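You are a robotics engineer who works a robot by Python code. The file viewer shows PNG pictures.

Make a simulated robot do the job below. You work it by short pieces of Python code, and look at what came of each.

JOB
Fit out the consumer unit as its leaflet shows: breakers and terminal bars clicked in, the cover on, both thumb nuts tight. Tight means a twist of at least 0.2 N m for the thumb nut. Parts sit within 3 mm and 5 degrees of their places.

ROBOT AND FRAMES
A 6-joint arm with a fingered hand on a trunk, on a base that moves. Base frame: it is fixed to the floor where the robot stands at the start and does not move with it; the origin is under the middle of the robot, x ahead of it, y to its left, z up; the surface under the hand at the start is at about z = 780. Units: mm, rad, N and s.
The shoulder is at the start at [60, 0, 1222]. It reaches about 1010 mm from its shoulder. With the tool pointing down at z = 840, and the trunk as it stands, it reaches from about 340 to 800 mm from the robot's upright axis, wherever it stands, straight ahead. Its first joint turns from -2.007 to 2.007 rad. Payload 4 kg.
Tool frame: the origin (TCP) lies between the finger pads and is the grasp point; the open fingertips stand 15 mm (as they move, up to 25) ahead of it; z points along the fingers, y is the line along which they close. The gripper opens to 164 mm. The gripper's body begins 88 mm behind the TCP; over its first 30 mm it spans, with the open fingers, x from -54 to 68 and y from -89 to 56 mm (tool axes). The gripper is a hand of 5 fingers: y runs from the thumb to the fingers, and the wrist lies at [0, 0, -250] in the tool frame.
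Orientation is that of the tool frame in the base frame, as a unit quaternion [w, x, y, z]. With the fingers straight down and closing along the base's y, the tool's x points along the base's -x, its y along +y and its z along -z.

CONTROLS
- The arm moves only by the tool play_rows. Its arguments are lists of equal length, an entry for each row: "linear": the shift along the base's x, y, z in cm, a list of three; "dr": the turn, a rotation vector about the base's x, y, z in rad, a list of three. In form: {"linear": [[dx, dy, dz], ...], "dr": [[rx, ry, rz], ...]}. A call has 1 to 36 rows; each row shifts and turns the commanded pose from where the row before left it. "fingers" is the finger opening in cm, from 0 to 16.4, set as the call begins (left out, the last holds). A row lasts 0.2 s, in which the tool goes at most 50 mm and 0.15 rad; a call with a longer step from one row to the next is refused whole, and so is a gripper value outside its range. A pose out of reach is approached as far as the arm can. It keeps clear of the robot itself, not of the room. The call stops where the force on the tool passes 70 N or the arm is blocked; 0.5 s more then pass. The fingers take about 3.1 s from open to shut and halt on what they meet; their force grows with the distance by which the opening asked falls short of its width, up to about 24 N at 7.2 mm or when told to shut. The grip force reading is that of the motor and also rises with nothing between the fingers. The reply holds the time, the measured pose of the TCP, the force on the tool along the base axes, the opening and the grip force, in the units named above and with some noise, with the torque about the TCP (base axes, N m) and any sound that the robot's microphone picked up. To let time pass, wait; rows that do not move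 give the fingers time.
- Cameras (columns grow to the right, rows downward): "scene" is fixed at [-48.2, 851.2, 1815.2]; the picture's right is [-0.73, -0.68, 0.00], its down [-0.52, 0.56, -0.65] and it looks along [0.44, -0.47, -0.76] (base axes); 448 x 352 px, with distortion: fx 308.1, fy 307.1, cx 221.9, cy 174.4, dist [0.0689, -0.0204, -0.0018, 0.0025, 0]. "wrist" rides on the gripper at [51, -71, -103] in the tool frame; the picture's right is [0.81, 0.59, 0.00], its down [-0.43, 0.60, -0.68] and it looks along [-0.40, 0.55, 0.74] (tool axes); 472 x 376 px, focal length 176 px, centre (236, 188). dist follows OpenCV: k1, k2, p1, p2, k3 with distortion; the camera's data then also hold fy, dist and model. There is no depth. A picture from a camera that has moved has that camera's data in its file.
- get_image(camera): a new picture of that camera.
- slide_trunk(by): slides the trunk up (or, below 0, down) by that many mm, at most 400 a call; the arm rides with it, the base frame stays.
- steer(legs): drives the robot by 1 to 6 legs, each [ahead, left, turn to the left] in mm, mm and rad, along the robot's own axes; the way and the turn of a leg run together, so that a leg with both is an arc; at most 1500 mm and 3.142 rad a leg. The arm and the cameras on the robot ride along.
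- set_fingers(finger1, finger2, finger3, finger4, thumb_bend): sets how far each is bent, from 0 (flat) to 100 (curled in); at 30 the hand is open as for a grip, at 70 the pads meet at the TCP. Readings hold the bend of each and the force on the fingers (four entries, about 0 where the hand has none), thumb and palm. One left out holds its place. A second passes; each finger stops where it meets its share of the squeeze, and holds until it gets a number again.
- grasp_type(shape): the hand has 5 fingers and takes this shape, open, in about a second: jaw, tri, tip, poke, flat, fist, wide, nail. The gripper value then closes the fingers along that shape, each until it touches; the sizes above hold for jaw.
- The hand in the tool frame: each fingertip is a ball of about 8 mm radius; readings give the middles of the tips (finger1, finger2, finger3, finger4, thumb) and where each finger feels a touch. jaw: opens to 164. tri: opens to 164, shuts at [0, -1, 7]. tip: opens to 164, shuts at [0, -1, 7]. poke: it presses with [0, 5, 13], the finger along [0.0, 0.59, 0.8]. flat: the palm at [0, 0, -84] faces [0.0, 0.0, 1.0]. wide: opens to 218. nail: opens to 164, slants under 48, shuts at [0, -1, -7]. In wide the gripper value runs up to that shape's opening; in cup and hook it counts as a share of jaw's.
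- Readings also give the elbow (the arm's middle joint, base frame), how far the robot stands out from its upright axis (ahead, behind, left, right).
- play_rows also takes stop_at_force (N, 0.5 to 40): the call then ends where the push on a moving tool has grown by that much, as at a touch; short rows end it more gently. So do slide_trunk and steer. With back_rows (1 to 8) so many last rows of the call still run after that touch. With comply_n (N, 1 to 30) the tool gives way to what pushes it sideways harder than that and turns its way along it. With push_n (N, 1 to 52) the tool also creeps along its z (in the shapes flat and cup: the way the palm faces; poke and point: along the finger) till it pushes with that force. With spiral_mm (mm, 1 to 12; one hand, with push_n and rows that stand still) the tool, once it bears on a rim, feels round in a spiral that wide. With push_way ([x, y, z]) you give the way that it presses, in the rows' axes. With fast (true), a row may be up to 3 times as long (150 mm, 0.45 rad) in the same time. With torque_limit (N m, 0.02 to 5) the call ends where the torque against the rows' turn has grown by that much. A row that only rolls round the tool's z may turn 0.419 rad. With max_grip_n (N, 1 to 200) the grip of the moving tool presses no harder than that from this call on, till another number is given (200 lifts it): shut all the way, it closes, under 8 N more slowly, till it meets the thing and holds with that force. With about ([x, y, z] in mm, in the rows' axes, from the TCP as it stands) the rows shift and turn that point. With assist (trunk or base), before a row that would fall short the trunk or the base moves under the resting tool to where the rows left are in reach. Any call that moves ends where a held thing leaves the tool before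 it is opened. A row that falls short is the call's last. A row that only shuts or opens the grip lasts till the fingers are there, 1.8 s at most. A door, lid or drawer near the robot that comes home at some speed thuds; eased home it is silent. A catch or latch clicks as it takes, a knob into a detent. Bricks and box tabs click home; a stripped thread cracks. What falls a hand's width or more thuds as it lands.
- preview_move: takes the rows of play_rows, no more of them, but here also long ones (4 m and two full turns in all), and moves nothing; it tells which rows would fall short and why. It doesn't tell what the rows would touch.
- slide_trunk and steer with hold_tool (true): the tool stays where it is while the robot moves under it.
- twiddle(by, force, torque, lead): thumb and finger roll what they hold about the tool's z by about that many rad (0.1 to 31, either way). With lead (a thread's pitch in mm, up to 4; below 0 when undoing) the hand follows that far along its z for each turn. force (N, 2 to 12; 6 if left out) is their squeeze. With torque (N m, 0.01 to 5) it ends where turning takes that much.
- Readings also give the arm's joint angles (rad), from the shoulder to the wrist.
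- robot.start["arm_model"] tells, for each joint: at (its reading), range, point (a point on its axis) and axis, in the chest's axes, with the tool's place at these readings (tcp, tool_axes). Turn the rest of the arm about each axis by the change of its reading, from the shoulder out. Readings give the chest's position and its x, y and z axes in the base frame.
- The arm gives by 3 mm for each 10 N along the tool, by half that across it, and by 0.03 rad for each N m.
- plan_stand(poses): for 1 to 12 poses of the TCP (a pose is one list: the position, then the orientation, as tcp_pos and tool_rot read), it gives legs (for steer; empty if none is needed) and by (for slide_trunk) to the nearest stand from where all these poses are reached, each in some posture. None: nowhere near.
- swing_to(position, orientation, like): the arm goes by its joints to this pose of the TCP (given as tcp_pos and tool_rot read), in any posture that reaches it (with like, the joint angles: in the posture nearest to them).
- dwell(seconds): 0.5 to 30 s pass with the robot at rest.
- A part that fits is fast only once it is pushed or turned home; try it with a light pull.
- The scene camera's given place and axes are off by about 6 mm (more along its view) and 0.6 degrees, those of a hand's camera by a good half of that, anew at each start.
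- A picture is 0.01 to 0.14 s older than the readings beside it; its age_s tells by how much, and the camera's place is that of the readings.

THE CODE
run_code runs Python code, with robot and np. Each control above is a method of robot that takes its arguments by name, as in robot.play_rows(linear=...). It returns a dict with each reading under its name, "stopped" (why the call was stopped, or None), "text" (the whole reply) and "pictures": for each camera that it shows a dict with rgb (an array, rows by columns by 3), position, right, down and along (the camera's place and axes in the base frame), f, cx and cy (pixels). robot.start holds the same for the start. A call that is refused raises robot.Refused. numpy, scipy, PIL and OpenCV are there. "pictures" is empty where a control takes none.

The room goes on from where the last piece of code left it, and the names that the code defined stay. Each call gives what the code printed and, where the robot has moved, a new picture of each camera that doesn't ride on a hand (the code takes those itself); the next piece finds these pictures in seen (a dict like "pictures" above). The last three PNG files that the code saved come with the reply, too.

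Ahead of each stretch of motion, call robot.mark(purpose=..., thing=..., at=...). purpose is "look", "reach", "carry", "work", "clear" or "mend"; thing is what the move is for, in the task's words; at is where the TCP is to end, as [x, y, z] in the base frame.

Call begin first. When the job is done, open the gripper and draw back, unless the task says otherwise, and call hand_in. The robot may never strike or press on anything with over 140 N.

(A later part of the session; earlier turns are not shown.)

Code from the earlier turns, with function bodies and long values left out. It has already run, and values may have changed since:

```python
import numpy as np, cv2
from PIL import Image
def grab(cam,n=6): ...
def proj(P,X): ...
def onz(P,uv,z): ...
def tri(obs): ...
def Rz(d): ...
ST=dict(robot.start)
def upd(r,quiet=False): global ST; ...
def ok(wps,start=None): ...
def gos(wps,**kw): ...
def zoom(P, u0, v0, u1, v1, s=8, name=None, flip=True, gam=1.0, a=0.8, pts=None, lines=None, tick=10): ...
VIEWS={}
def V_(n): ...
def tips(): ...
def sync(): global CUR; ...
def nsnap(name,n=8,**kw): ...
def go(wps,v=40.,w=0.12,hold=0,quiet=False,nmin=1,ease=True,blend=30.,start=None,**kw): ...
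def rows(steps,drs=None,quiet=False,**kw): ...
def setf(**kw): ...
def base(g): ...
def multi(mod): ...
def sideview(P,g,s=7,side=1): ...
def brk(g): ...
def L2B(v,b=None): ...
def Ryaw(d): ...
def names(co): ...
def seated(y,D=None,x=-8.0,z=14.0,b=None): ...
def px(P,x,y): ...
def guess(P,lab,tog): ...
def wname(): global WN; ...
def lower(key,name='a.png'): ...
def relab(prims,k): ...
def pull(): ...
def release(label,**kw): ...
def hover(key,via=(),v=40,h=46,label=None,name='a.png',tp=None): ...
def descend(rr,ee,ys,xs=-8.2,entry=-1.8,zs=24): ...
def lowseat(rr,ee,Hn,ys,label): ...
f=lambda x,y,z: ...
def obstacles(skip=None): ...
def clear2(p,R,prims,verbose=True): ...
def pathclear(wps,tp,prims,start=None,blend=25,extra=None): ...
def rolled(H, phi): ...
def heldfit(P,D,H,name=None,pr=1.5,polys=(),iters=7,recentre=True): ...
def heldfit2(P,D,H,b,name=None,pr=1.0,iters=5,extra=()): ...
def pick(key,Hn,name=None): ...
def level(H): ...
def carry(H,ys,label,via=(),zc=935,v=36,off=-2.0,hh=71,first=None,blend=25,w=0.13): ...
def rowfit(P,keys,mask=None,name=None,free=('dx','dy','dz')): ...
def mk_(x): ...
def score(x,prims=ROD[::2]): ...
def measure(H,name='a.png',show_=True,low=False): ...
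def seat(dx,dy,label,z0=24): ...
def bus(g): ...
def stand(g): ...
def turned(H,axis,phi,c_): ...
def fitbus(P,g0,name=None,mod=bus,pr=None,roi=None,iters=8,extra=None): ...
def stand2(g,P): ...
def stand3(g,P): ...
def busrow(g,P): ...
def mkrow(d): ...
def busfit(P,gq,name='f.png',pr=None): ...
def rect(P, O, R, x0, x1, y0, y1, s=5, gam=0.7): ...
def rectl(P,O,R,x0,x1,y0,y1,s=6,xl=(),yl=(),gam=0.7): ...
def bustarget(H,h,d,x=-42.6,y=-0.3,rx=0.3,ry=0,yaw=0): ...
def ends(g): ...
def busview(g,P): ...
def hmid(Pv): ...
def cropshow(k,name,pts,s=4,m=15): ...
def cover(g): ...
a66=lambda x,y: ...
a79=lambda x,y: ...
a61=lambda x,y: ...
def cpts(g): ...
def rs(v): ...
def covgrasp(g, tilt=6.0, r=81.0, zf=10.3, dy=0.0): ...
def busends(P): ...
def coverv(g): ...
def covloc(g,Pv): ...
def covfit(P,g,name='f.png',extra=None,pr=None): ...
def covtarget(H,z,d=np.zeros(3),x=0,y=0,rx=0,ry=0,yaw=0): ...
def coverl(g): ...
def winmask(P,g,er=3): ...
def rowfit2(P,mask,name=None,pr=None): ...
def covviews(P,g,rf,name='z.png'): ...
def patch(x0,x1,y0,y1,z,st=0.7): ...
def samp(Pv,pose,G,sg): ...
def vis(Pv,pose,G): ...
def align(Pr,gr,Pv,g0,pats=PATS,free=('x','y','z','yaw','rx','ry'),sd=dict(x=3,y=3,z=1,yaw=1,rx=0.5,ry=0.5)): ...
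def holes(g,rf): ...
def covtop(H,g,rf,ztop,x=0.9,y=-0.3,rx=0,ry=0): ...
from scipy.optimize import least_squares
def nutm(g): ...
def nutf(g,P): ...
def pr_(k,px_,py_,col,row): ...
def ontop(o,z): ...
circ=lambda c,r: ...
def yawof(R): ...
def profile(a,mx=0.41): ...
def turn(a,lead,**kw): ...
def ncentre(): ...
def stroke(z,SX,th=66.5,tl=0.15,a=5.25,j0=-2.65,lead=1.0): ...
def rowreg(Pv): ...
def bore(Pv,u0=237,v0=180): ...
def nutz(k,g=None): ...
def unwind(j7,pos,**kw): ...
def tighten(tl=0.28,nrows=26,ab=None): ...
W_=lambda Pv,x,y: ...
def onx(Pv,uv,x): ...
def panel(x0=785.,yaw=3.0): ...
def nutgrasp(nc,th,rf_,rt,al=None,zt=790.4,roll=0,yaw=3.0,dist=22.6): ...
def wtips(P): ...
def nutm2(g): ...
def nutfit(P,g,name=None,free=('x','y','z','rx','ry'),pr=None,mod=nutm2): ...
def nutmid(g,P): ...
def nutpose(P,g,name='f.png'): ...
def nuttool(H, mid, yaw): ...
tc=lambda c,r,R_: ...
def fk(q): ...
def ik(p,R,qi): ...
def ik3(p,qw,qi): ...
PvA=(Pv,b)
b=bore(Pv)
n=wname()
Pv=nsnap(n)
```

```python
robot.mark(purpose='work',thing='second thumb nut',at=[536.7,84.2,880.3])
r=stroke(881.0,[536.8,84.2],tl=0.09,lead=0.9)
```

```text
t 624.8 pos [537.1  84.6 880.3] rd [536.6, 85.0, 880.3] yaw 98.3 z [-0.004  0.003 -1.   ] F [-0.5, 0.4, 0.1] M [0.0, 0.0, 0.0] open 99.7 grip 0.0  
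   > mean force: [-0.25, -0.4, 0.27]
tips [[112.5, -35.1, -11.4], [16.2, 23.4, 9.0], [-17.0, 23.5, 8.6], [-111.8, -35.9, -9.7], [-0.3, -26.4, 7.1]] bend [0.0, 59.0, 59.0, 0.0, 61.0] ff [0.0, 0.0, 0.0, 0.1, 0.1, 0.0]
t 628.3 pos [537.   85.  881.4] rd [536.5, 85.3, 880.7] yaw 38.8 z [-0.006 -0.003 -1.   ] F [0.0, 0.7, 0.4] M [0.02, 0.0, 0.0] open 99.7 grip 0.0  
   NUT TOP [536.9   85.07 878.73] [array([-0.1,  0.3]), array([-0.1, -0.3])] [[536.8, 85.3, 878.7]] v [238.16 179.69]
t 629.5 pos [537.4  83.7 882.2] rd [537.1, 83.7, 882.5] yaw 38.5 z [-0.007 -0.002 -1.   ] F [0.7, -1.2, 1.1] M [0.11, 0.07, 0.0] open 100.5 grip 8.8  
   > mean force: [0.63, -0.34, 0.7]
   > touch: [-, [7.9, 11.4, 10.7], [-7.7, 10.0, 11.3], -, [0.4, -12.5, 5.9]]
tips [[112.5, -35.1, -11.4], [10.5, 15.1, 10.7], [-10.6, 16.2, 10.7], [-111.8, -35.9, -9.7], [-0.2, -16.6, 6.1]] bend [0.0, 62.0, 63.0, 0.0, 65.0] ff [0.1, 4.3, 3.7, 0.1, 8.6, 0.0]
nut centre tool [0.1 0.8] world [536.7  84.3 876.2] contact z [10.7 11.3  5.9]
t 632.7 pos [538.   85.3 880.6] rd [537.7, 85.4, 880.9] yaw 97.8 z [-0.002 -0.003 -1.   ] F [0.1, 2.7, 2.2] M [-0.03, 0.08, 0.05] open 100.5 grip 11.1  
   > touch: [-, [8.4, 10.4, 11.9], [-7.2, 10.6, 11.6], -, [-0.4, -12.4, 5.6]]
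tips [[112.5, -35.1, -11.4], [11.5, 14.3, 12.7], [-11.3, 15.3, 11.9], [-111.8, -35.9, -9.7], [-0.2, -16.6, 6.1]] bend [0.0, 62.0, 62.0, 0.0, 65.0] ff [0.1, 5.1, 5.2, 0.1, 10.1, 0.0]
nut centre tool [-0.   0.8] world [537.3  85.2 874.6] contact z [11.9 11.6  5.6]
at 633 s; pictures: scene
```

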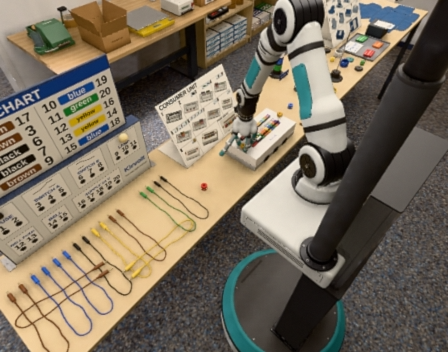

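```python
robot.mark(purpose='work',thing='second thumb nut',at=[536.7,84.3,879.5])
r=stroke(880.2,[536.8,84.3],tl=0.09,lead=0.9)
```

```text
t 634.0 pos [537.   82.7 880.9] rd [537.3, 83.2, 881.0] yaw 97.6 z [-0.001 -0.001 -1.   ] F [0.1, 0.9, -0.7] M [0.01, -0.01, 0.03] open 99.3 grip 0.1  
   > mean force: [0.02, 0.46, 0.44]
tips [[112.5, -35.1, -11.4], [18.4, 24.5, 8.9], [-17.8, 24.3, 9.6], [-111.8, -35.9, -9.7], [0.4, -27.3, 6.7]] bend [0.0, 58.0, 58.0, 0.0, 61.0] ff [0.0, 0.0, 0.0, 0.0, 0.0, 0.0]
t 637.6 pos [537.7  85.7 880. ] rd [537.2, 86.0, 880.2] yaw 39.6 z [ 0.001 -0.003 -1.   ] F [0.8, 0.4, -0.2] M [0.0, -0.03, 0.0] open 99.3 grip 0.1  
   NUT TOP [537.74  83.49 879.09] [array([-0.1,  0.2]), array([-0.1, -0.2])] [[537.7, 83.7, 879.1]] v [238.29 178.78]
t 638.9 pos [537.2  84.2 879.9] rd [538.4, 84.5, 879.5] yaw 39.3 z [-0.    -0.003 -1.   ] F [1.5, -1.0, 1.3] M [0.07, 0.05, -0.02] open 100.5 grip 7.0  
   > mean force: [0.75, -1.33, 1.81]
   > touch: [-, [8.1, 10.3, 9.9], [-7.8, 9.4, 10.0], -, [-0.6, -12.6, 7.6]]
tips [[112.5, -35.1, -11.4], [11.5, 16.2, 9.8], [-10.5, 14.8, 10.8], [-111.8, -35.9, -9.7], [-0.1, -17.7, 7.2]] bend [0.0, 63.0, 63.0, 0.0, 65.0] ff [0.0, 3.5, 3.7, 0.0, 8.0, 0.0]
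nut centre tool [1.1 0.4] world [536.1  83.8 873.9] contact z [ 9.9 10.   7.6]
t 642.3 pos [536.9  85.4 878.6] rd [537.6, 85.6, 879.0] yaw 98.8 z [ 0.001 -0.003 -1.   ] F [1.0, -0.8, -0.1] M [-0.01, 0.09, 0.05] open 100.1 grip 7.8  
   > touch: [-, [7.9, 10.0, 11.1], [-8.4, 10.0, 11.5], -, [-0.3, -12.1, 4.6]]
tips [[112.5, -35.1, -11.4], [12.1, 15.6, 11.3], [-9.9, 16.4, 11.6], [-111.8, -35.9, -9.7], [-0.1, -16.8, 5.3]] bend [0.0, 62.0, 63.0, 0.0, 64.0] ff [0.1, 3.8, 3.8, 0.0, 8.8, 0.1]
nut centre tool [0.2 0.9] world [536.   85.1 872.6] contact z [11.1 11.5  4.6]
at 642 s; pictures: scene
```

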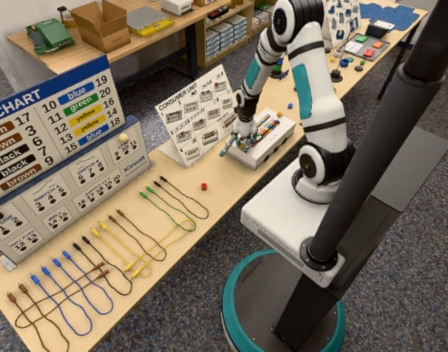

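```python
names=[k for k in VIEWS if k.startswith('W') and k[1:].isdigit() and int(k[1:])>=184]
for k in names:
    Pv=V_(k);print(k,Pv['pt'].round(1),round(yawof(Pv['Rt']),1))
def rect(Pv,z,X,Y,d=np.zeros(3),dyaw=0):
    Q=np.stack([X,Y,np.full(X.shape,z)],-1).reshape(-1,3)
    c=np.array([537,84,0.]);Q=(Q-c)@Rz(dyaw).T+c+d
    uv=proj(Pv,Q).astype(np.float32)
    from scipy.ndimage import map_coordinates
    g=cv2.GaussianBlur(Pv['rgb'].astype(np.float32).mean(2),(0,0),0.8)
    return map_coordinates(g,[uv[:,1],uv[:,0]],order=1).reshape(X.shape)
Xg,Yg=np.meshgrid(np.arange(495,585,0.5),np.arange(10,125,0.5))
ims=[rect(V_(k),860,Xg,Yg) for k in names]
Image.fromarray(np.clip(np.hstack(ims),0,255).astype(np.uint8)).save('z.png')
```

```text
W184 [536.5  84.  903.4] 39.2
W185 [537.1  83.9 881.6] 39.3
W186 [537.8  84.  882.1] 98.5
W187 [537.1  83.9 881.8] 98.5
W188 [536.1  84.9 882. ] 39.0
W189 [537.1  84.6 880.3] 98.3
W190 [537.   85.  881.4] 38.8
W191 [537.   82.7 880.9] 97.6
W192 [537.7  85.7 880. ] 39.6
at 642 s; pictures: z.png
```

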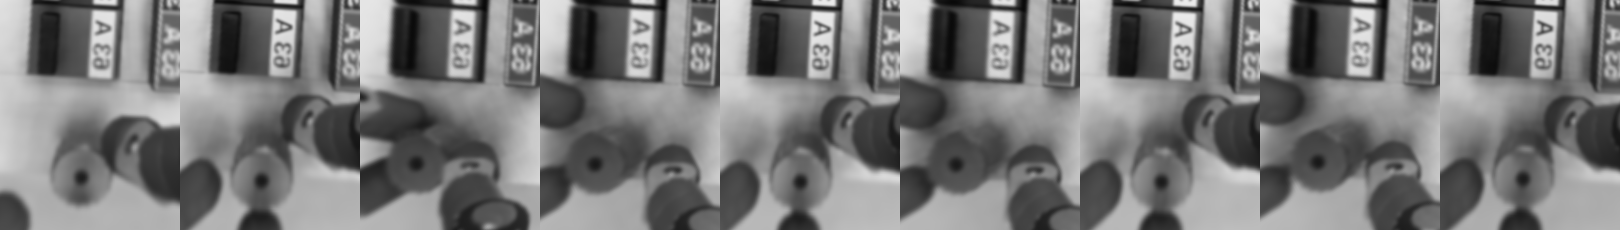

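```python
Xr,Yr=np.meshgrid(np.arange(528,556,0.5),np.arange(-25,50,0.5))
def regto(k,ref):
    A=rect(V_(ref),860,Xr,Yr);A=(A-A.mean())/A.std();Pv=V_(k)
    def f(v):
        B=rect(Pv,860,Xr,Yr,v[:3],v[3]);B=(B-B.mean())/B.std();return np.r_[(A-B).ravel(),v[2]*0.5,v[3]*1.]
    s=least_squares(f,[0.01,0.01,0.01,0.01],x_scale=1,diff_step=None,jac=lambda v:np.stack([(f(v+e)-f(v-e))/0.2 for e in np.eye(4)*0.1],1));return s.x,s.cost
def nh(k,ref):
    v,c=regto(k,ref);Pv=V_(k);b=bore(Pv);ax=np.array([536.8,84.2,0])+v[:3]
    zs=np.arange(870,885,0.05);dd=[np.linalg.norm(onz(Pv,b,z+v[2])[:2]-ax[:2]) for z in zs];i=int(np.argmin(dd))
    print(k,v.round(2),round(c),'top',zs[i].round(2),'miss',round(dd[i],2))
for k in ['W185','W188','W190','W192']: nh(k,'W185')
for k in ['W186','W187','W189','W191']: nh(k,'W187')
print([k for k in VIEWS][-3:])
```

```text
W185 [ 0.  0. -0. -0.] 0 top 879.25 miss 0.15
W188 [-0.63  1.06 -0.05 -0.2 ] 7 top 878.75 miss 0.06
W190 [ 0.03  1.2   1.26 -0.3 ] 12 top 877.4 miss 0.05
W192 [ 0.55  0.77  0.03 -0.07] 221 top 877.5 miss 0.2
W186 [ 0.31  0.08 -0.47  0.15] 19 top 879.55 miss 0.23
W187 [-0. -0. -0.  0.] 0 top 879.55 miss 0.26
W189 [-0.12  0.5  -0.6   0.02] 52 top 878.95 miss 0.33
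W191 [ 0.51 -0.66  0.32  0.12] 35 top 878.05 miss 0.09
['W190', 'W191', 'W192']
at 642 s; pictures: none, as the robot has not moved
```

```python
robot.mark(purpose='work',thing='second thumb nut',at=[536.7,84.3,879.2])
r=stroke(879.9,[536.8,84.3],tl=0.085,lead=0.9)
ks=[k for k in VIEWS][-2:];nh(ks[0],'W187');nh(ks[1],'W185');print(ST['joint angles'])
```

```text
t 643.5 pos [536.4  86.3 878.5] rd [536.6, 86.2, 878.4] yaw 98.8 z [ 0.004 -0.002 -1.   ] F [0.0, 0.0, -0.7] M [-0.01, 0.02, 0.0] open 99.7 grip 0.0  
   > mean force: [0.38, 0.01, 0.06]
tips [[112.5, -35.1, -11.4], [15.4, 22.2, 8.2], [-16.9, 21.6, 7.3], [-111.8, -35.9, -9.7], [0.5, -26.3, 7.3]] bend [0.0, 60.0, 60.0, 0.0, 61.0] ff [0.0, 0.0, 0.0, 0.0, 0.0, 0.0]
t 647.2 pos [536.6  83.  880.4] rd [537.4, 83.1, 880.3] yaw 39.2 z [-0.001 -0.001 -1.   ] F [-0.5, -0.1, -0.5] M [-0.03, 0.0, -0.01] open 99.7 grip 0.1  
   NUT TOP [536.7   85.21 876.39] [array([ 0.1, -0.2]), array([0.1, 0.2])] [[536.8, 85.1, 876.4]] v [237.6  180.35]
t 648.5 pos [537.6  83.7 880.3] rd [537.4, 83.7, 880.2] yaw 39.1 z [-0.003  0.001 -1.   ] F [-0.1, -0.7, 1.3] M [0.1, 0.09, -0.03] open 100.7 grip 8.4  
   > mean force: [-0.29, 0.31, 1.38]
   > touch: [-, [7.6, 10.6, 12.0], [-9.0, 10.8, 11.8], -, [-0.2, -11.1, 6.0]]
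tips [[112.5, -35.1, -11.4], [11.6, 16.2, 12.3], [-12.5, 16.2, 12.0], [-111.8, -35.9, -9.7], [-0.3, -16.8, 6.8]] bend [0.0, 62.0, 62.0, 0.0, 65.0] ff [0.1, 4.5, 4.6, 0.0, 7.7, 0.0]
nut centre tool [-0.6  1.6] world [537.   85.3 874.3] contact z [12.  11.8  6. ]
t 651.7 pos [537.5  84.9 879.9] rd [537.4, 85.5, 879.1] yaw 98.4 z [-0.004  0.001 -1.   ] F [1.8, 3.7, 2.5] M [0.03, 0.03, 0.08] open 101.0 grip 9.1  
   > touch: [-, [8.8, 10.0, 11.8], [-8.8, 10.4, 11.5], -, [0.3, -11.8, 7.7]]
tips [[112.5, -35.1, -11.4], [11.9, 15.0, 11.8], [-11.6, 16.0, 11.6], [-111.8, -35.9, -9.7], [-0.5, -16.7, 8.3]] bend [0.0, 62.0, 62.0, 0.0, 67.0] ff [0.1, 3.9, 4.3, 0.0, 10.2, 0.0]
nut centre tool [-0.3  1.3] world [536.2  85.  873.9] contact z [11.8 11.5  7.7]
W193 [-0.82  0.44 -1.83  0.05] 294 top 877.9 miss 0.88
W194 [-0.26 -0.2   2.02  0.05] 137 top 875.6 miss 0.3
[0.396, 0.637, 0.0, 2.079, 0.0, 0.428, 2.599]
at 652 s; pictures: scene
```

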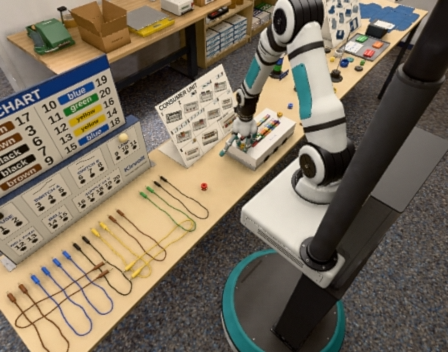

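```python
r=upd(robot.dwell(seconds=0.5))
n=wname();Pv=nsnap(n,show_=False);nh(n,'W187')
ims=[np.array(zoom(V_(k),210,140,265,200,s=8)) for k in ['W186',n]]
Image.fromarray(np.hstack(ims)).save('z.png')
print(robot.get_image(camera='wrist')['text'])
```

```text
t 652.2 pos [537.6  84.9 879.9] rd [537.4, 85.5, 879.1] yaw 98.5 z [-0.004  0.001 -1.   ] F [1.9, 2.8, 1.7] M [0.02, 0.04, 0.06] open 101.0 grip 8.8  
   > mean force: [2.03, 4.21, 2.13]
   > touch: [-, [9.4, 10.3, 12.1], [-7.9, 11.5, 12.3], -, [0.8, -12.0, 8.2]]
W195 [-0.17  0.08 -0.48  0.16] 160 top 876.65 miss 0.55
taken
at 652 s; pictures: scene, z.png
```

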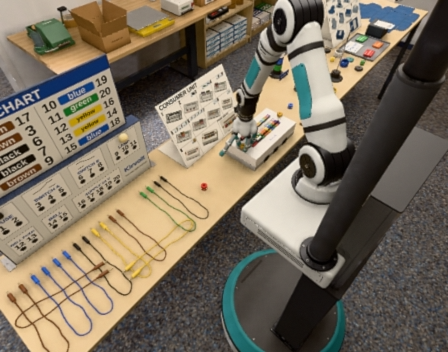

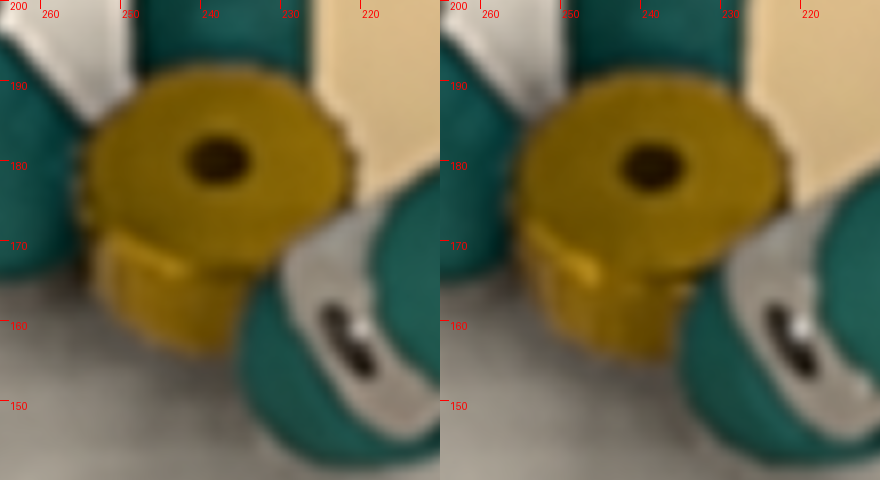

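```python
robot.mark(purpose='work',thing='second thumb nut',at=[536.7,84.4,878.8])
r=stroke(879.3,[536.8,84.4],tl=0.08,lead=0.8)
ks=[k for k in VIEWS][-2:];nh(ks[0],'W187');nh(ks[1],'W185');print(ST['joint angles'])
```

```text
t 653.4 pos [536.1  82.8 879. ] rd [536.0, 83.7, 879.3] yaw 98.7 z [-0.002  0.    -1.   ] F [-0.3, 0.2, -0.2] M [0.03, 0.02, 0.01] open 99.6 grip 0.1  
   > mean force: [0.47, 0.69, 0.41]
tips [[112.5, -35.1, -11.4], [18.7, 24.7, 9.8], [-18.2, 25.8, 9.1], [-111.8, -35.9, -9.7], [0.0, -25.7, 7.5]] bend [0.0, 58.0, 57.0, 0.0, 61.0] ff [0.0, 0.0, 0.0, 0.1, 0.0, 0.0]
t 656.8 pos [537.   85.9 877.4] rd [537.0, 85.9, 877.5] yaw 39.2 z [ 0.002  0.002 -1.   ] F [0.4, 0.3, 0.4] M [-0.04, -0.02, -0.02] open 99.6 grip 0.1  
   NUT TOP [536.72  83.65 876.63] [array([ 0.1, -0.3]), array([0.1, 0.3])] [[536.8, 83.4, 876.6]] v [238.51 178.45]
t 658.1 pos [539.3  84.9 879.4] rd [538.5, 85.2, 879.8] yaw 38.8 z [ 0.003  0.003 -1.   ] F [2.0, -2.7, 0.5] M [0.09, 0.06, 0.01] open 100.4 grip 8.4  
   > mean force: [1.02, -1.23, 1.02]
   > touch: [-, [7.6, 11.8, 12.1], [-6.5, 11.5, 11.0], -, [0.6, -12.8, 6.2]]
tips [[112.5, -35.1, -11.4], [11.9, 15.7, 11.8], [-10.8, 14.7, 11.4], [-111.8, -35.9, -9.7], [0.2, -17.1, 6.1]] bend [0.0, 62.0, 63.0, 0.0, 65.0] ff [0.0, 4.2, 3.8, 0.0, 9.5, 0.0]
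nut centre tool [1.  0.7] world [538.1  84.8 873.4] contact z [12.1 11.   6.2]
t 660.3 pos [538.   85.6 878.3] rd [538.1, 85.1, 878.6] yaw -82.1 z [-0.007  0.002 -1.   ] F [1.4, 3.6, 0.4] M [0.08, -0.11, -0.03] open 99.9 grip 6.8 STOP stopped in row 7: the torque grew by the amount asked; the commanded pose is now the measured one
   > touch: [-, [8.9, 9.5, 14.6], [-5.2, 10.9, 10.5], -, [-1.1, -14.2, 5.3]]
   > stopped in row 7: the torque grew by the amount asked; the commanded pose is now the measured one
tips [[112.5, -35.1, -11.4], [12.2, 12.0, 12.3], [-6.6, 16.1, 11.0], [-111.8, -35.9, -9.7], [-0.6, -20.3, 5.9]] bend [0.0, 63.0, 63.0, 0.0, 63.0] ff [0.1, 4.3, 5.0, 0.0, 5.3, 0.0]
nut centre tool [ 0.1 -1.3] world [536.7  85.5 872.3] contact z [14.6 10.5  5.3]
W196 [-0.56 -0.56 -0.06  0.13] 73 top 876.5 miss 0.32
W197 [ 0.24  1.19 -1.55 -0.52] 223 top 875.75 miss 0.36
[0.394, 0.641, 0.0, 2.077, -0.002, 0.431, -0.529]
at 660 s; pictures: scene
```

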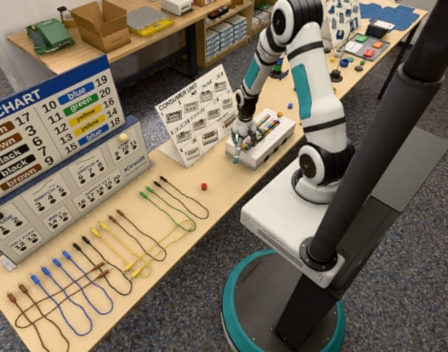

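```python
robot.mark(purpose='work',thing='second thumb nut',at=[536.8,84.5,876.6])
setf(finger2=61,finger3=61,thumb_bend=61)
assert max(ST['finger forces'])<1.5
n=wname();Pv=nsnap(n);b=bore(Pv);print(n,b,[onz(Pv,b,z).round(1) for z in (875,876,877)])
print(tri([(V_(k),bore(V_(k))) for k in ('W196','W197',n)]))
```

```text
t 661.6 pos [536.2  84.7 878. ] rd [536.2, 85.6, 877.6] yaw -82.2 z [-0.01 -0.   -1.  ] F [-0.2, 0.1, 0.5] M [-0.02, 0.02, 0.0] open 99.4 grip 0.0  
   > mean force: [0.03, 0.84, 0.34]
tips [[112.5, -35.1, -11.4], [19.6, 20.0, 9.9], [-12.4, 21.1, 8.6], [-111.8, -35.9, -9.7], [0.7, -25.9, 6.2]] bend [0.0, 59.0, 61.0, 0.0, 61.0] ff [0.0, 0.0, 0.1, 0.0, 0.0, 0.0]
W198 [237.26776105 179.85495538] [array([536.6,  83.9, 875. ]), array([535.8,  84.3, 876. ]), array([535.1,  84.6, 877. ])]
(array([536.30164169,  84.10631277, 875.7909492 ]), [array([-0.2, -0.4]), array([0.6, 0.1]), array([0.1, 0.3])])
at 662 s; pictures: scene, w.png
```

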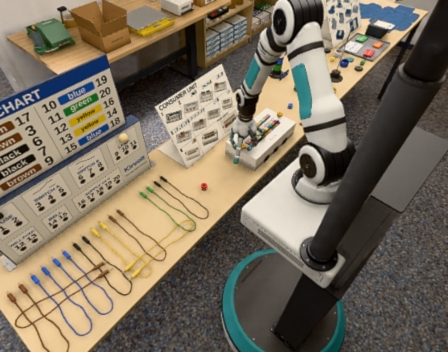

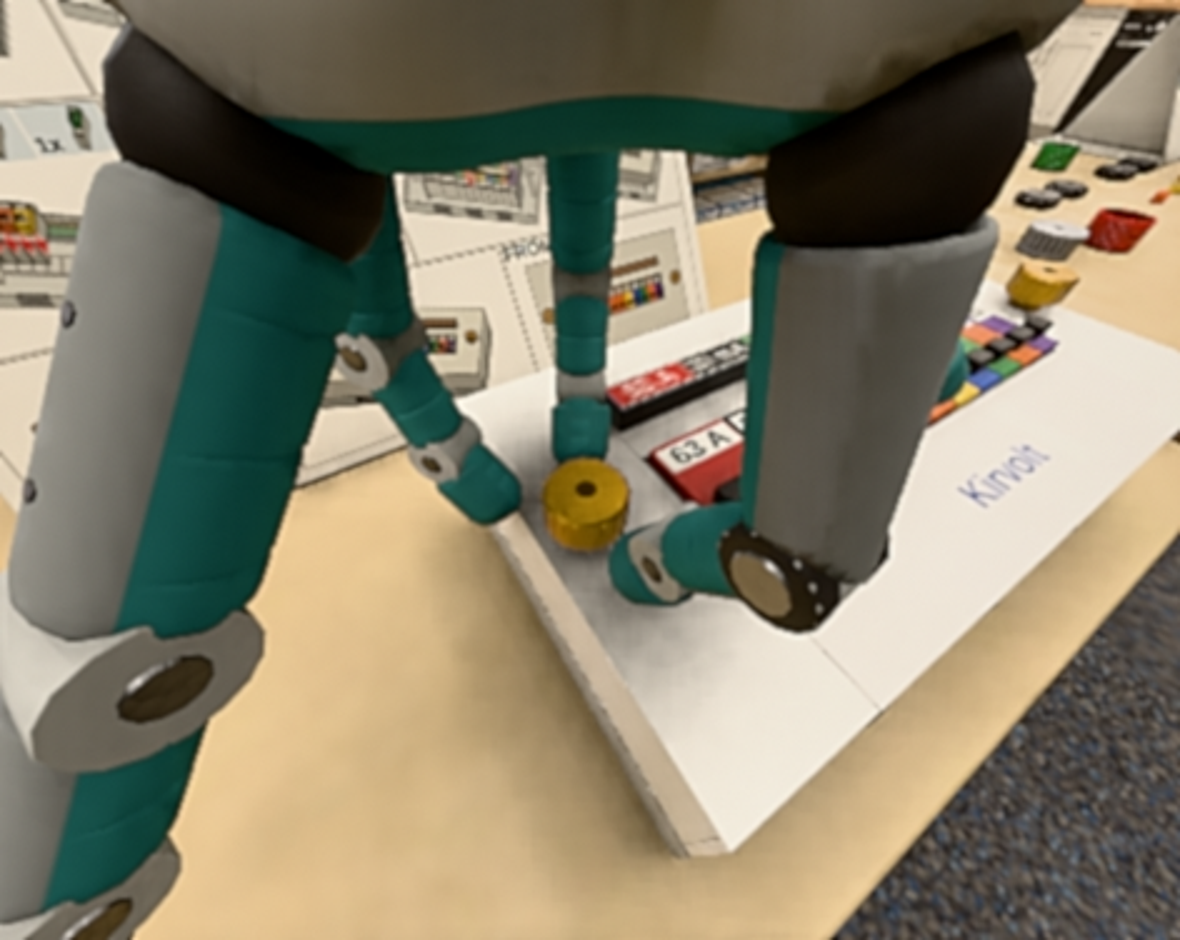

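```python
pc,Rc_=sync()
tilt=np.cross(Rc_[:,2],[0,0,-1.]);dd=np.array([536.6,84.2,876.8])-pc
rows([dd,[0,0,0],[0,0,0]],[tilt+[0,0,-0.1],[0,0,-0.22],[0,0,-0.1]])
rows([[0,0,0]]*2,fingers=3.2);tips()
```

```text
t 662.9 pos [536.8  83.5 876.6] rd [536.7, 85.0, 876.2] yaw -106.2 z [ 0.003 -0.    -1.   ] F [-0.2, -0.1, 0.2] M [-0.01, -0.02, -0.02] open 99.1 grip 0.2  
t 664.0 pos [536.9  84.7 877.1] rd [536.9, 85.4, 878.0] yaw -106.0 z [ 0.002  0.    -1.   ] F [1.4, -1.0, -1.1] M [0.04, 0.01, -0.01] open 32.1 grip 0.1  
   > mean force: [0.07, -0.13, -0.06]
tips [[112.0, -35.4, -12.1], [14.3, 19.4, 5.5], [-13.9, 18.5, 6.7], [-113.2, -36.1, -11.4], [-0.1, -23.6, 6.2]] bend [0.0, 62.0, 63.0, 0.0, 62.0] ff [0.0, 0.0, 0.2, 0.0, 0.1, 0.1]
at 664 s; pictures: scene
```

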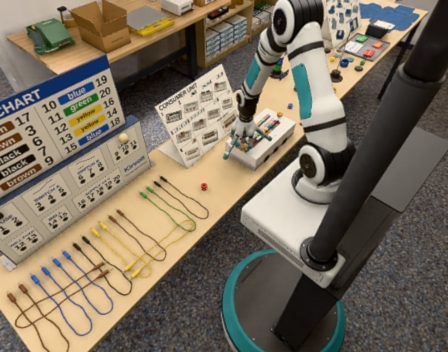

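```python
rows([[0,0,0]]*2,fingers=0,max_grip_n=200);tips();w=ncentre();print(w-sync()[0])
```

```text
t 665.3 pos [536.7  84.6 876.6] rd [536.7, 85.3, 877.6] yaw -106.0 z [ 0.002  0.    -1.   ] F [-1.0, -0.6, 0.2] M [0.0, 0.05, 0.04] open 21.4 grip 16.6  
   > mean force: [0.09, -0.33, 0.41]
   > touch: [-, [7.3, 10.0, 5.7], [-7.5, 10.8, 5.5], -, [1.1, -12.7, 5.7]]
tips [[104.5, -34.2, -3.2], [9.6, 14.2, 6.6], [-9.8, 14.9, 5.9], [-105.2, -34.4, -4.2], [0.2, -18.0, 6.3]] bend [13.0, 66.0, 65.0, 13.0, 65.0] ff [0.0, 8.7, 9.5, 0.0, 15.5, 0.1]
nut centre tool [-0.6 -0.2] world [536.4  84.  870.6] contact z [5.7 5.5 5.7]
[-0.31456571 -0.5813066  -6.00067431]
at 665 s; pictures: scene
```

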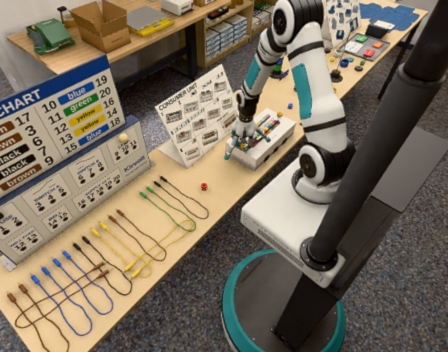

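```python
r=tighten(tl=0.28,nrows=20,ab=[-0.3,-0.5,0]);print(ST['joint angles'])
```

```text
t 668.9 pos [538.3  84.2 876.6] rd [538.5, 85.3, 876.6] yaw -147.6 z [-0.001 -0.006 -1.   ] F [-0.3, 2.2, -0.2] M [0.03, 0.06, 0.3] open 21.4 grip 23.7 STOP stopped in row 10: the torque grew by the amount asked; the commanded pose is now the measured one
   > touch: [-, [4.9, 10.2, 4.9], [-8.2, 10.3, 6.6], -, [-0.2, -12.9, 6.8]]
   > stopped in row 10: the torque grew by the amount asked; the commanded pose is now the measured one
tips [[99.9, -32.9, 0.3], [8.9, 13.8, 4.5], [-9.6, 13.4, 6.2], [-89.8, -29.2, 4.3], [0.2, -18.0, 6.3]] bend [17.0, 66.0, 66.0, 27.0, 65.0] ff [0.0, 11.4, 15.9, 0.1, 26.1, 0.0]
turned 0.742
[0.393, 0.644, 0.0, 2.079, -0.01, 0.419, 0.623]
at 669 s; pictures: scene
```

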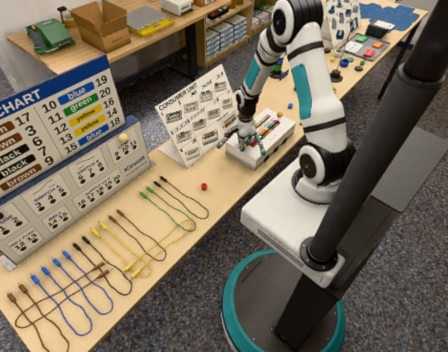

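```python
robot.mark(purpose='clear',thing='second thumb nut',at=[480,130,1020])
rows([[0,0,0]]*2,fingers=4.2);tips()
```

```text
t 670.6 pos [538.   84.  876.8] rd [538.5, 84.8, 876.7] yaw -148.1 z [-0.001 -0.006 -1.   ] F [-0.4, 0.2, -0.1] M [-0.01, -0.05, 0.0] open 40.4 grip 0.0  
   > mean force: [0.01, 0.45, -0.08]
tips [[112.4, -36.7, -11.5], [17.2, 22.5, 7.7], [-17.3, 24.2, 7.2], [-110.6, -35.6, -8.2], [0.3, -28.4, 7.3]] bend [0.0, 60.0, 60.0, 0.0, 60.0] ff [0.0, 0.0, 0.0, 0.1, 0.0, 0.1]
at 671 s; pictures: scene
```

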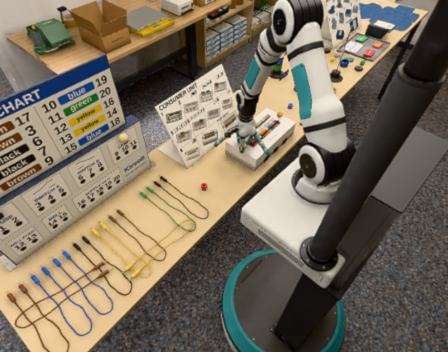

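```python
Rn=Ryaw(-148)
wps=[(np.array([538,84,925.]),Rn),(np.array([510,140,1010.]),Rn)]
print(ok(wps))
gos(wps,v=28,hold=1,fingers=9.0)
n=wname();Pv=nsnap(n);print(n,ST['joint angles'])
```

```text
True
t 672.7 pos [ 509.6  140.8 1009.4] rd [508.9, 140.4, 1008.9] yaw -148.2 z [ 0.001  0.004 -1.   ] F [0.0, -0.6, 0.1] M [0.02, 0.02, 0.01] open 89.3 grip 0.1  
W199 [0.295, 0.234, 0.0, 2.248, 0.009, 0.658, 0.712]
at 673 s; pictures: scene, w.png
```

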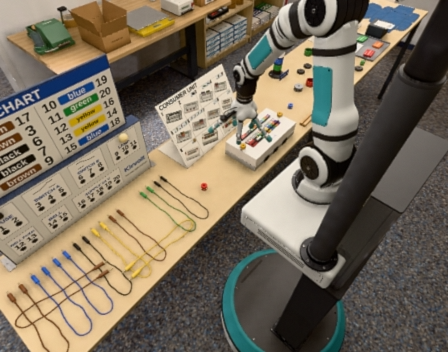

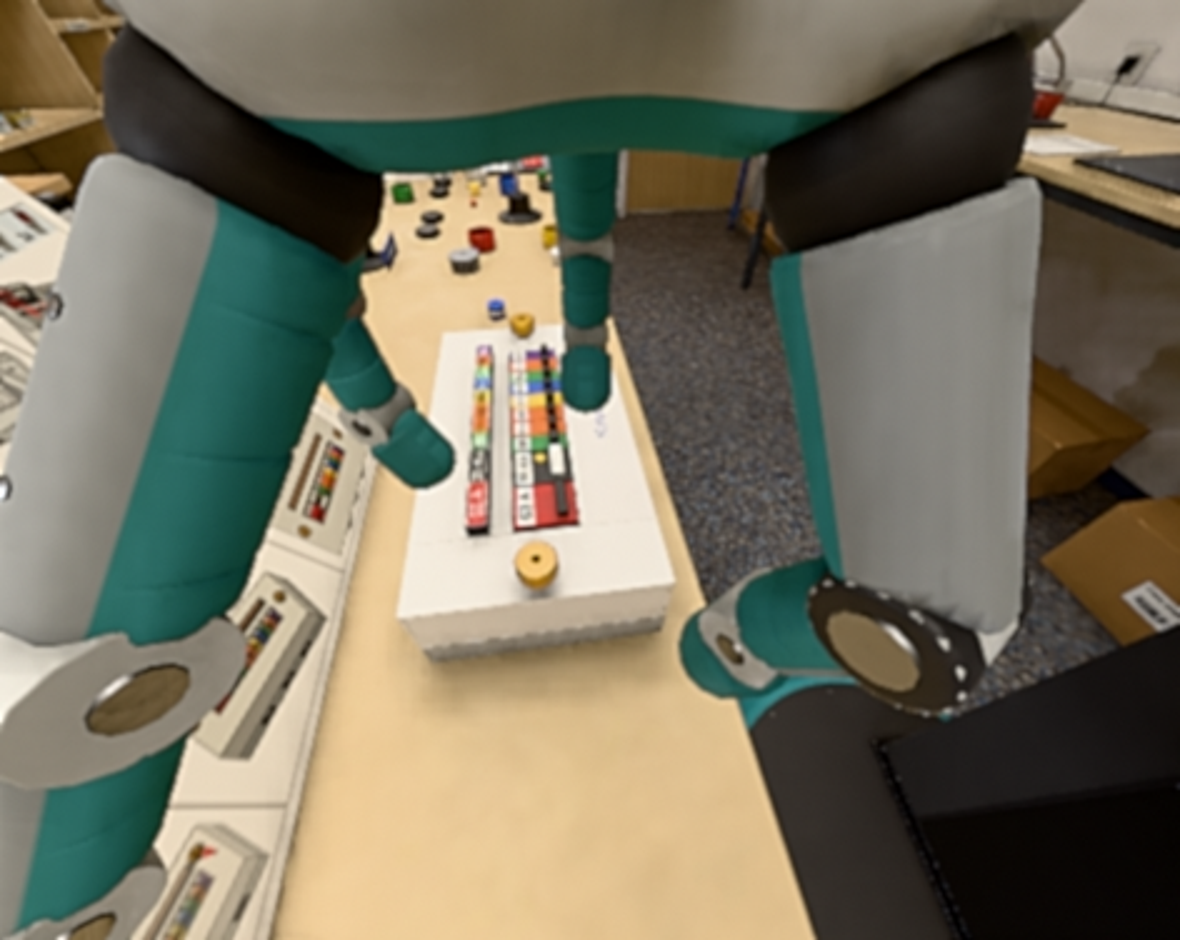

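```python
S0=robot.start['pictures']['scene']['rgb'];S1=grab('scene',8)['rgb']
def cr(a): return cv2.resize(np.clip(a,0,255).astype(np.uint8)[0:260,100:440],None,fx=3,fy=3,interpolation=cv2.INTER_CUBIC)
Image.fromarray(np.vstack([cr(S0),cr(S1)])).save('s.png')
Pv=V_('W199')
zoom(Pv,190,100,320,260,s=7,name='z.png',pts=[[536.6,84.2,875.4],[554.4,-200.9,875.3]])
```

```text
at 673 s; pictures: s.png, z.png
```

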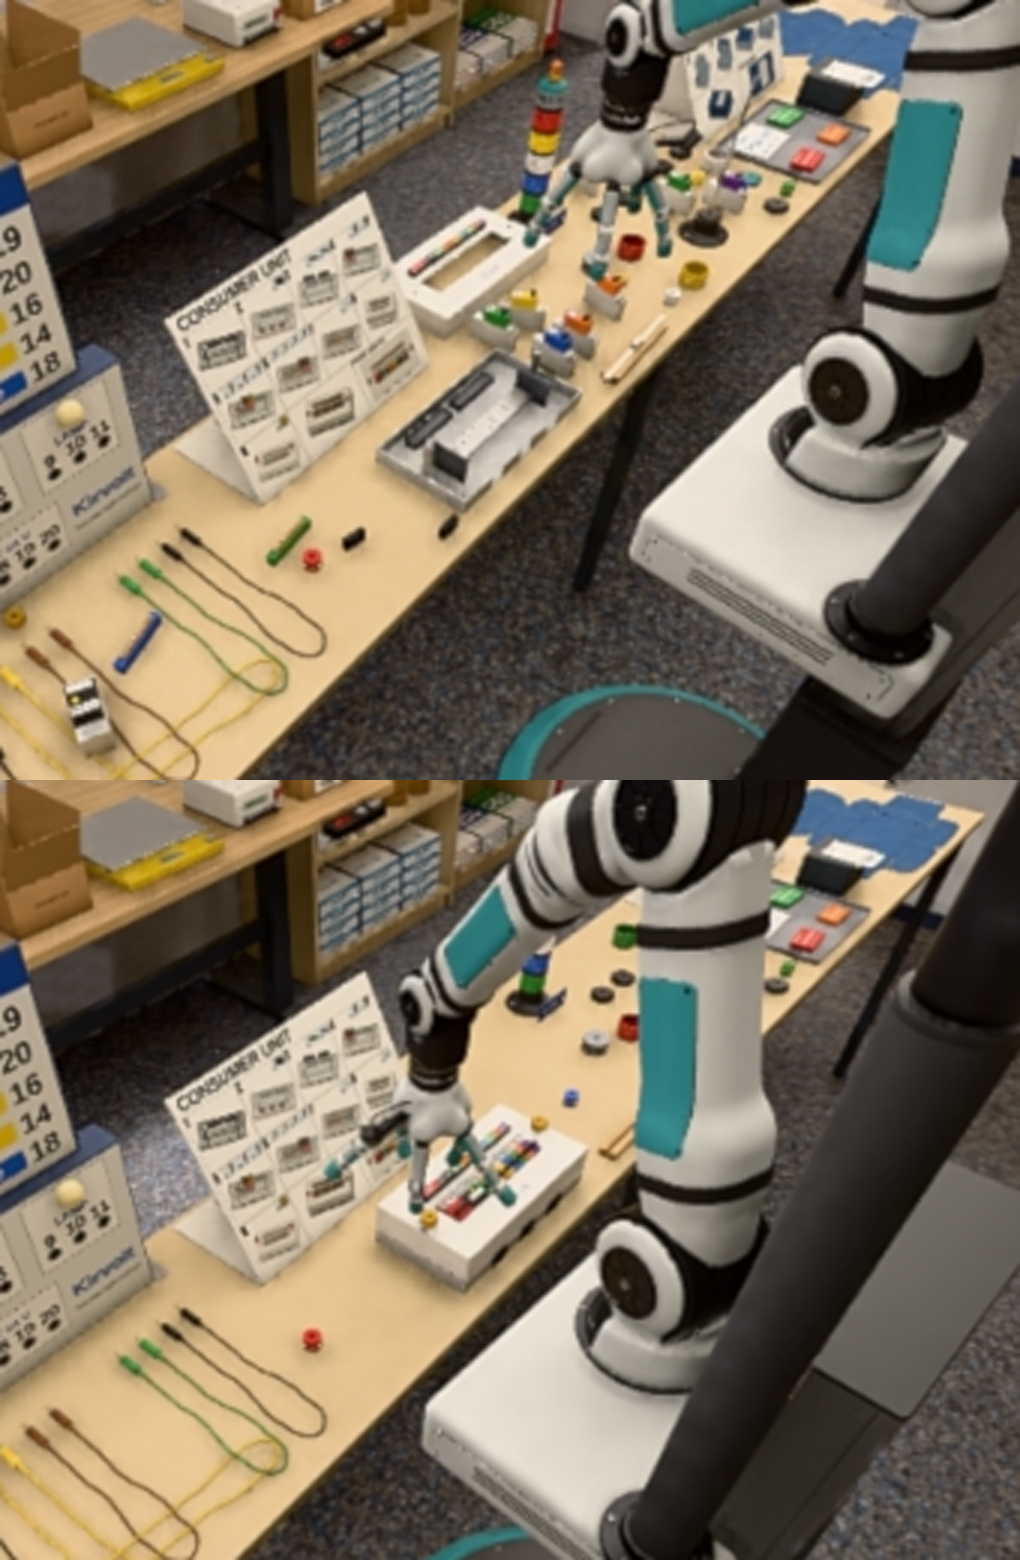

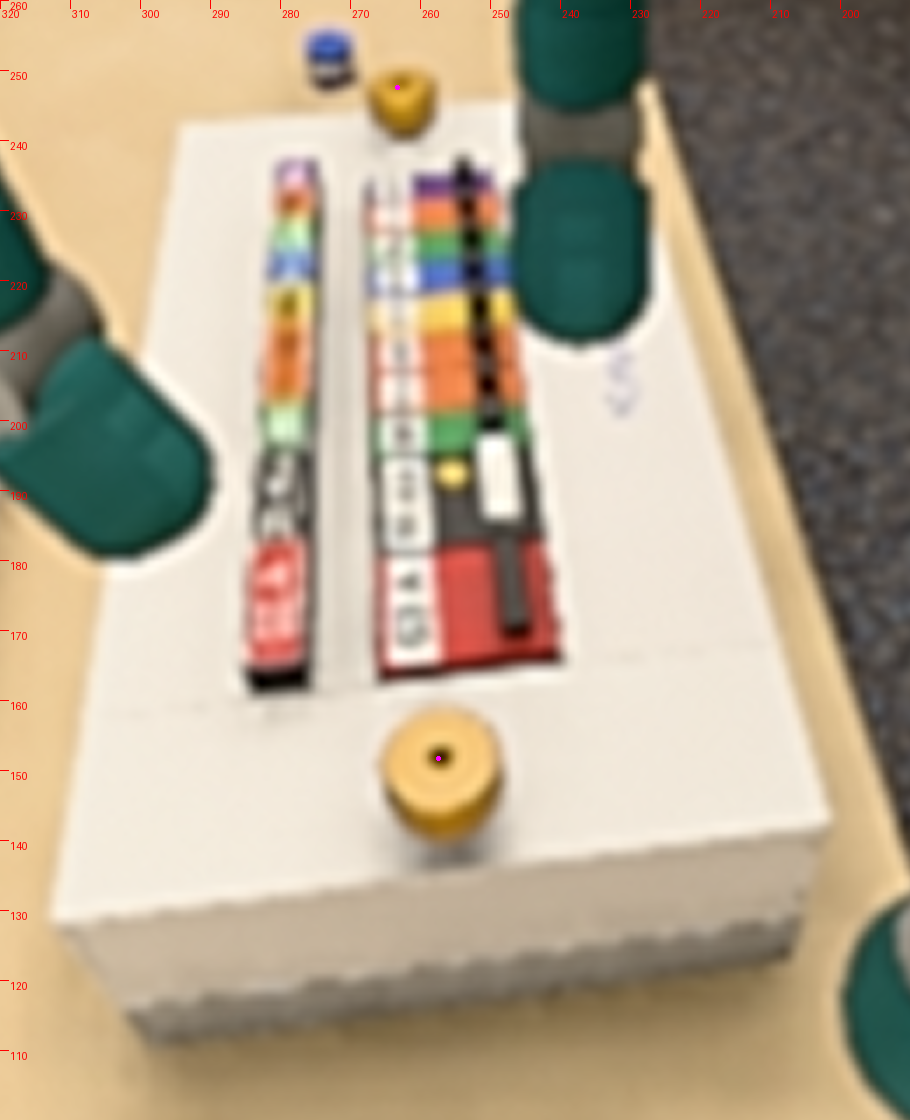

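Request:
hand_in()

```text
Handed in.
```

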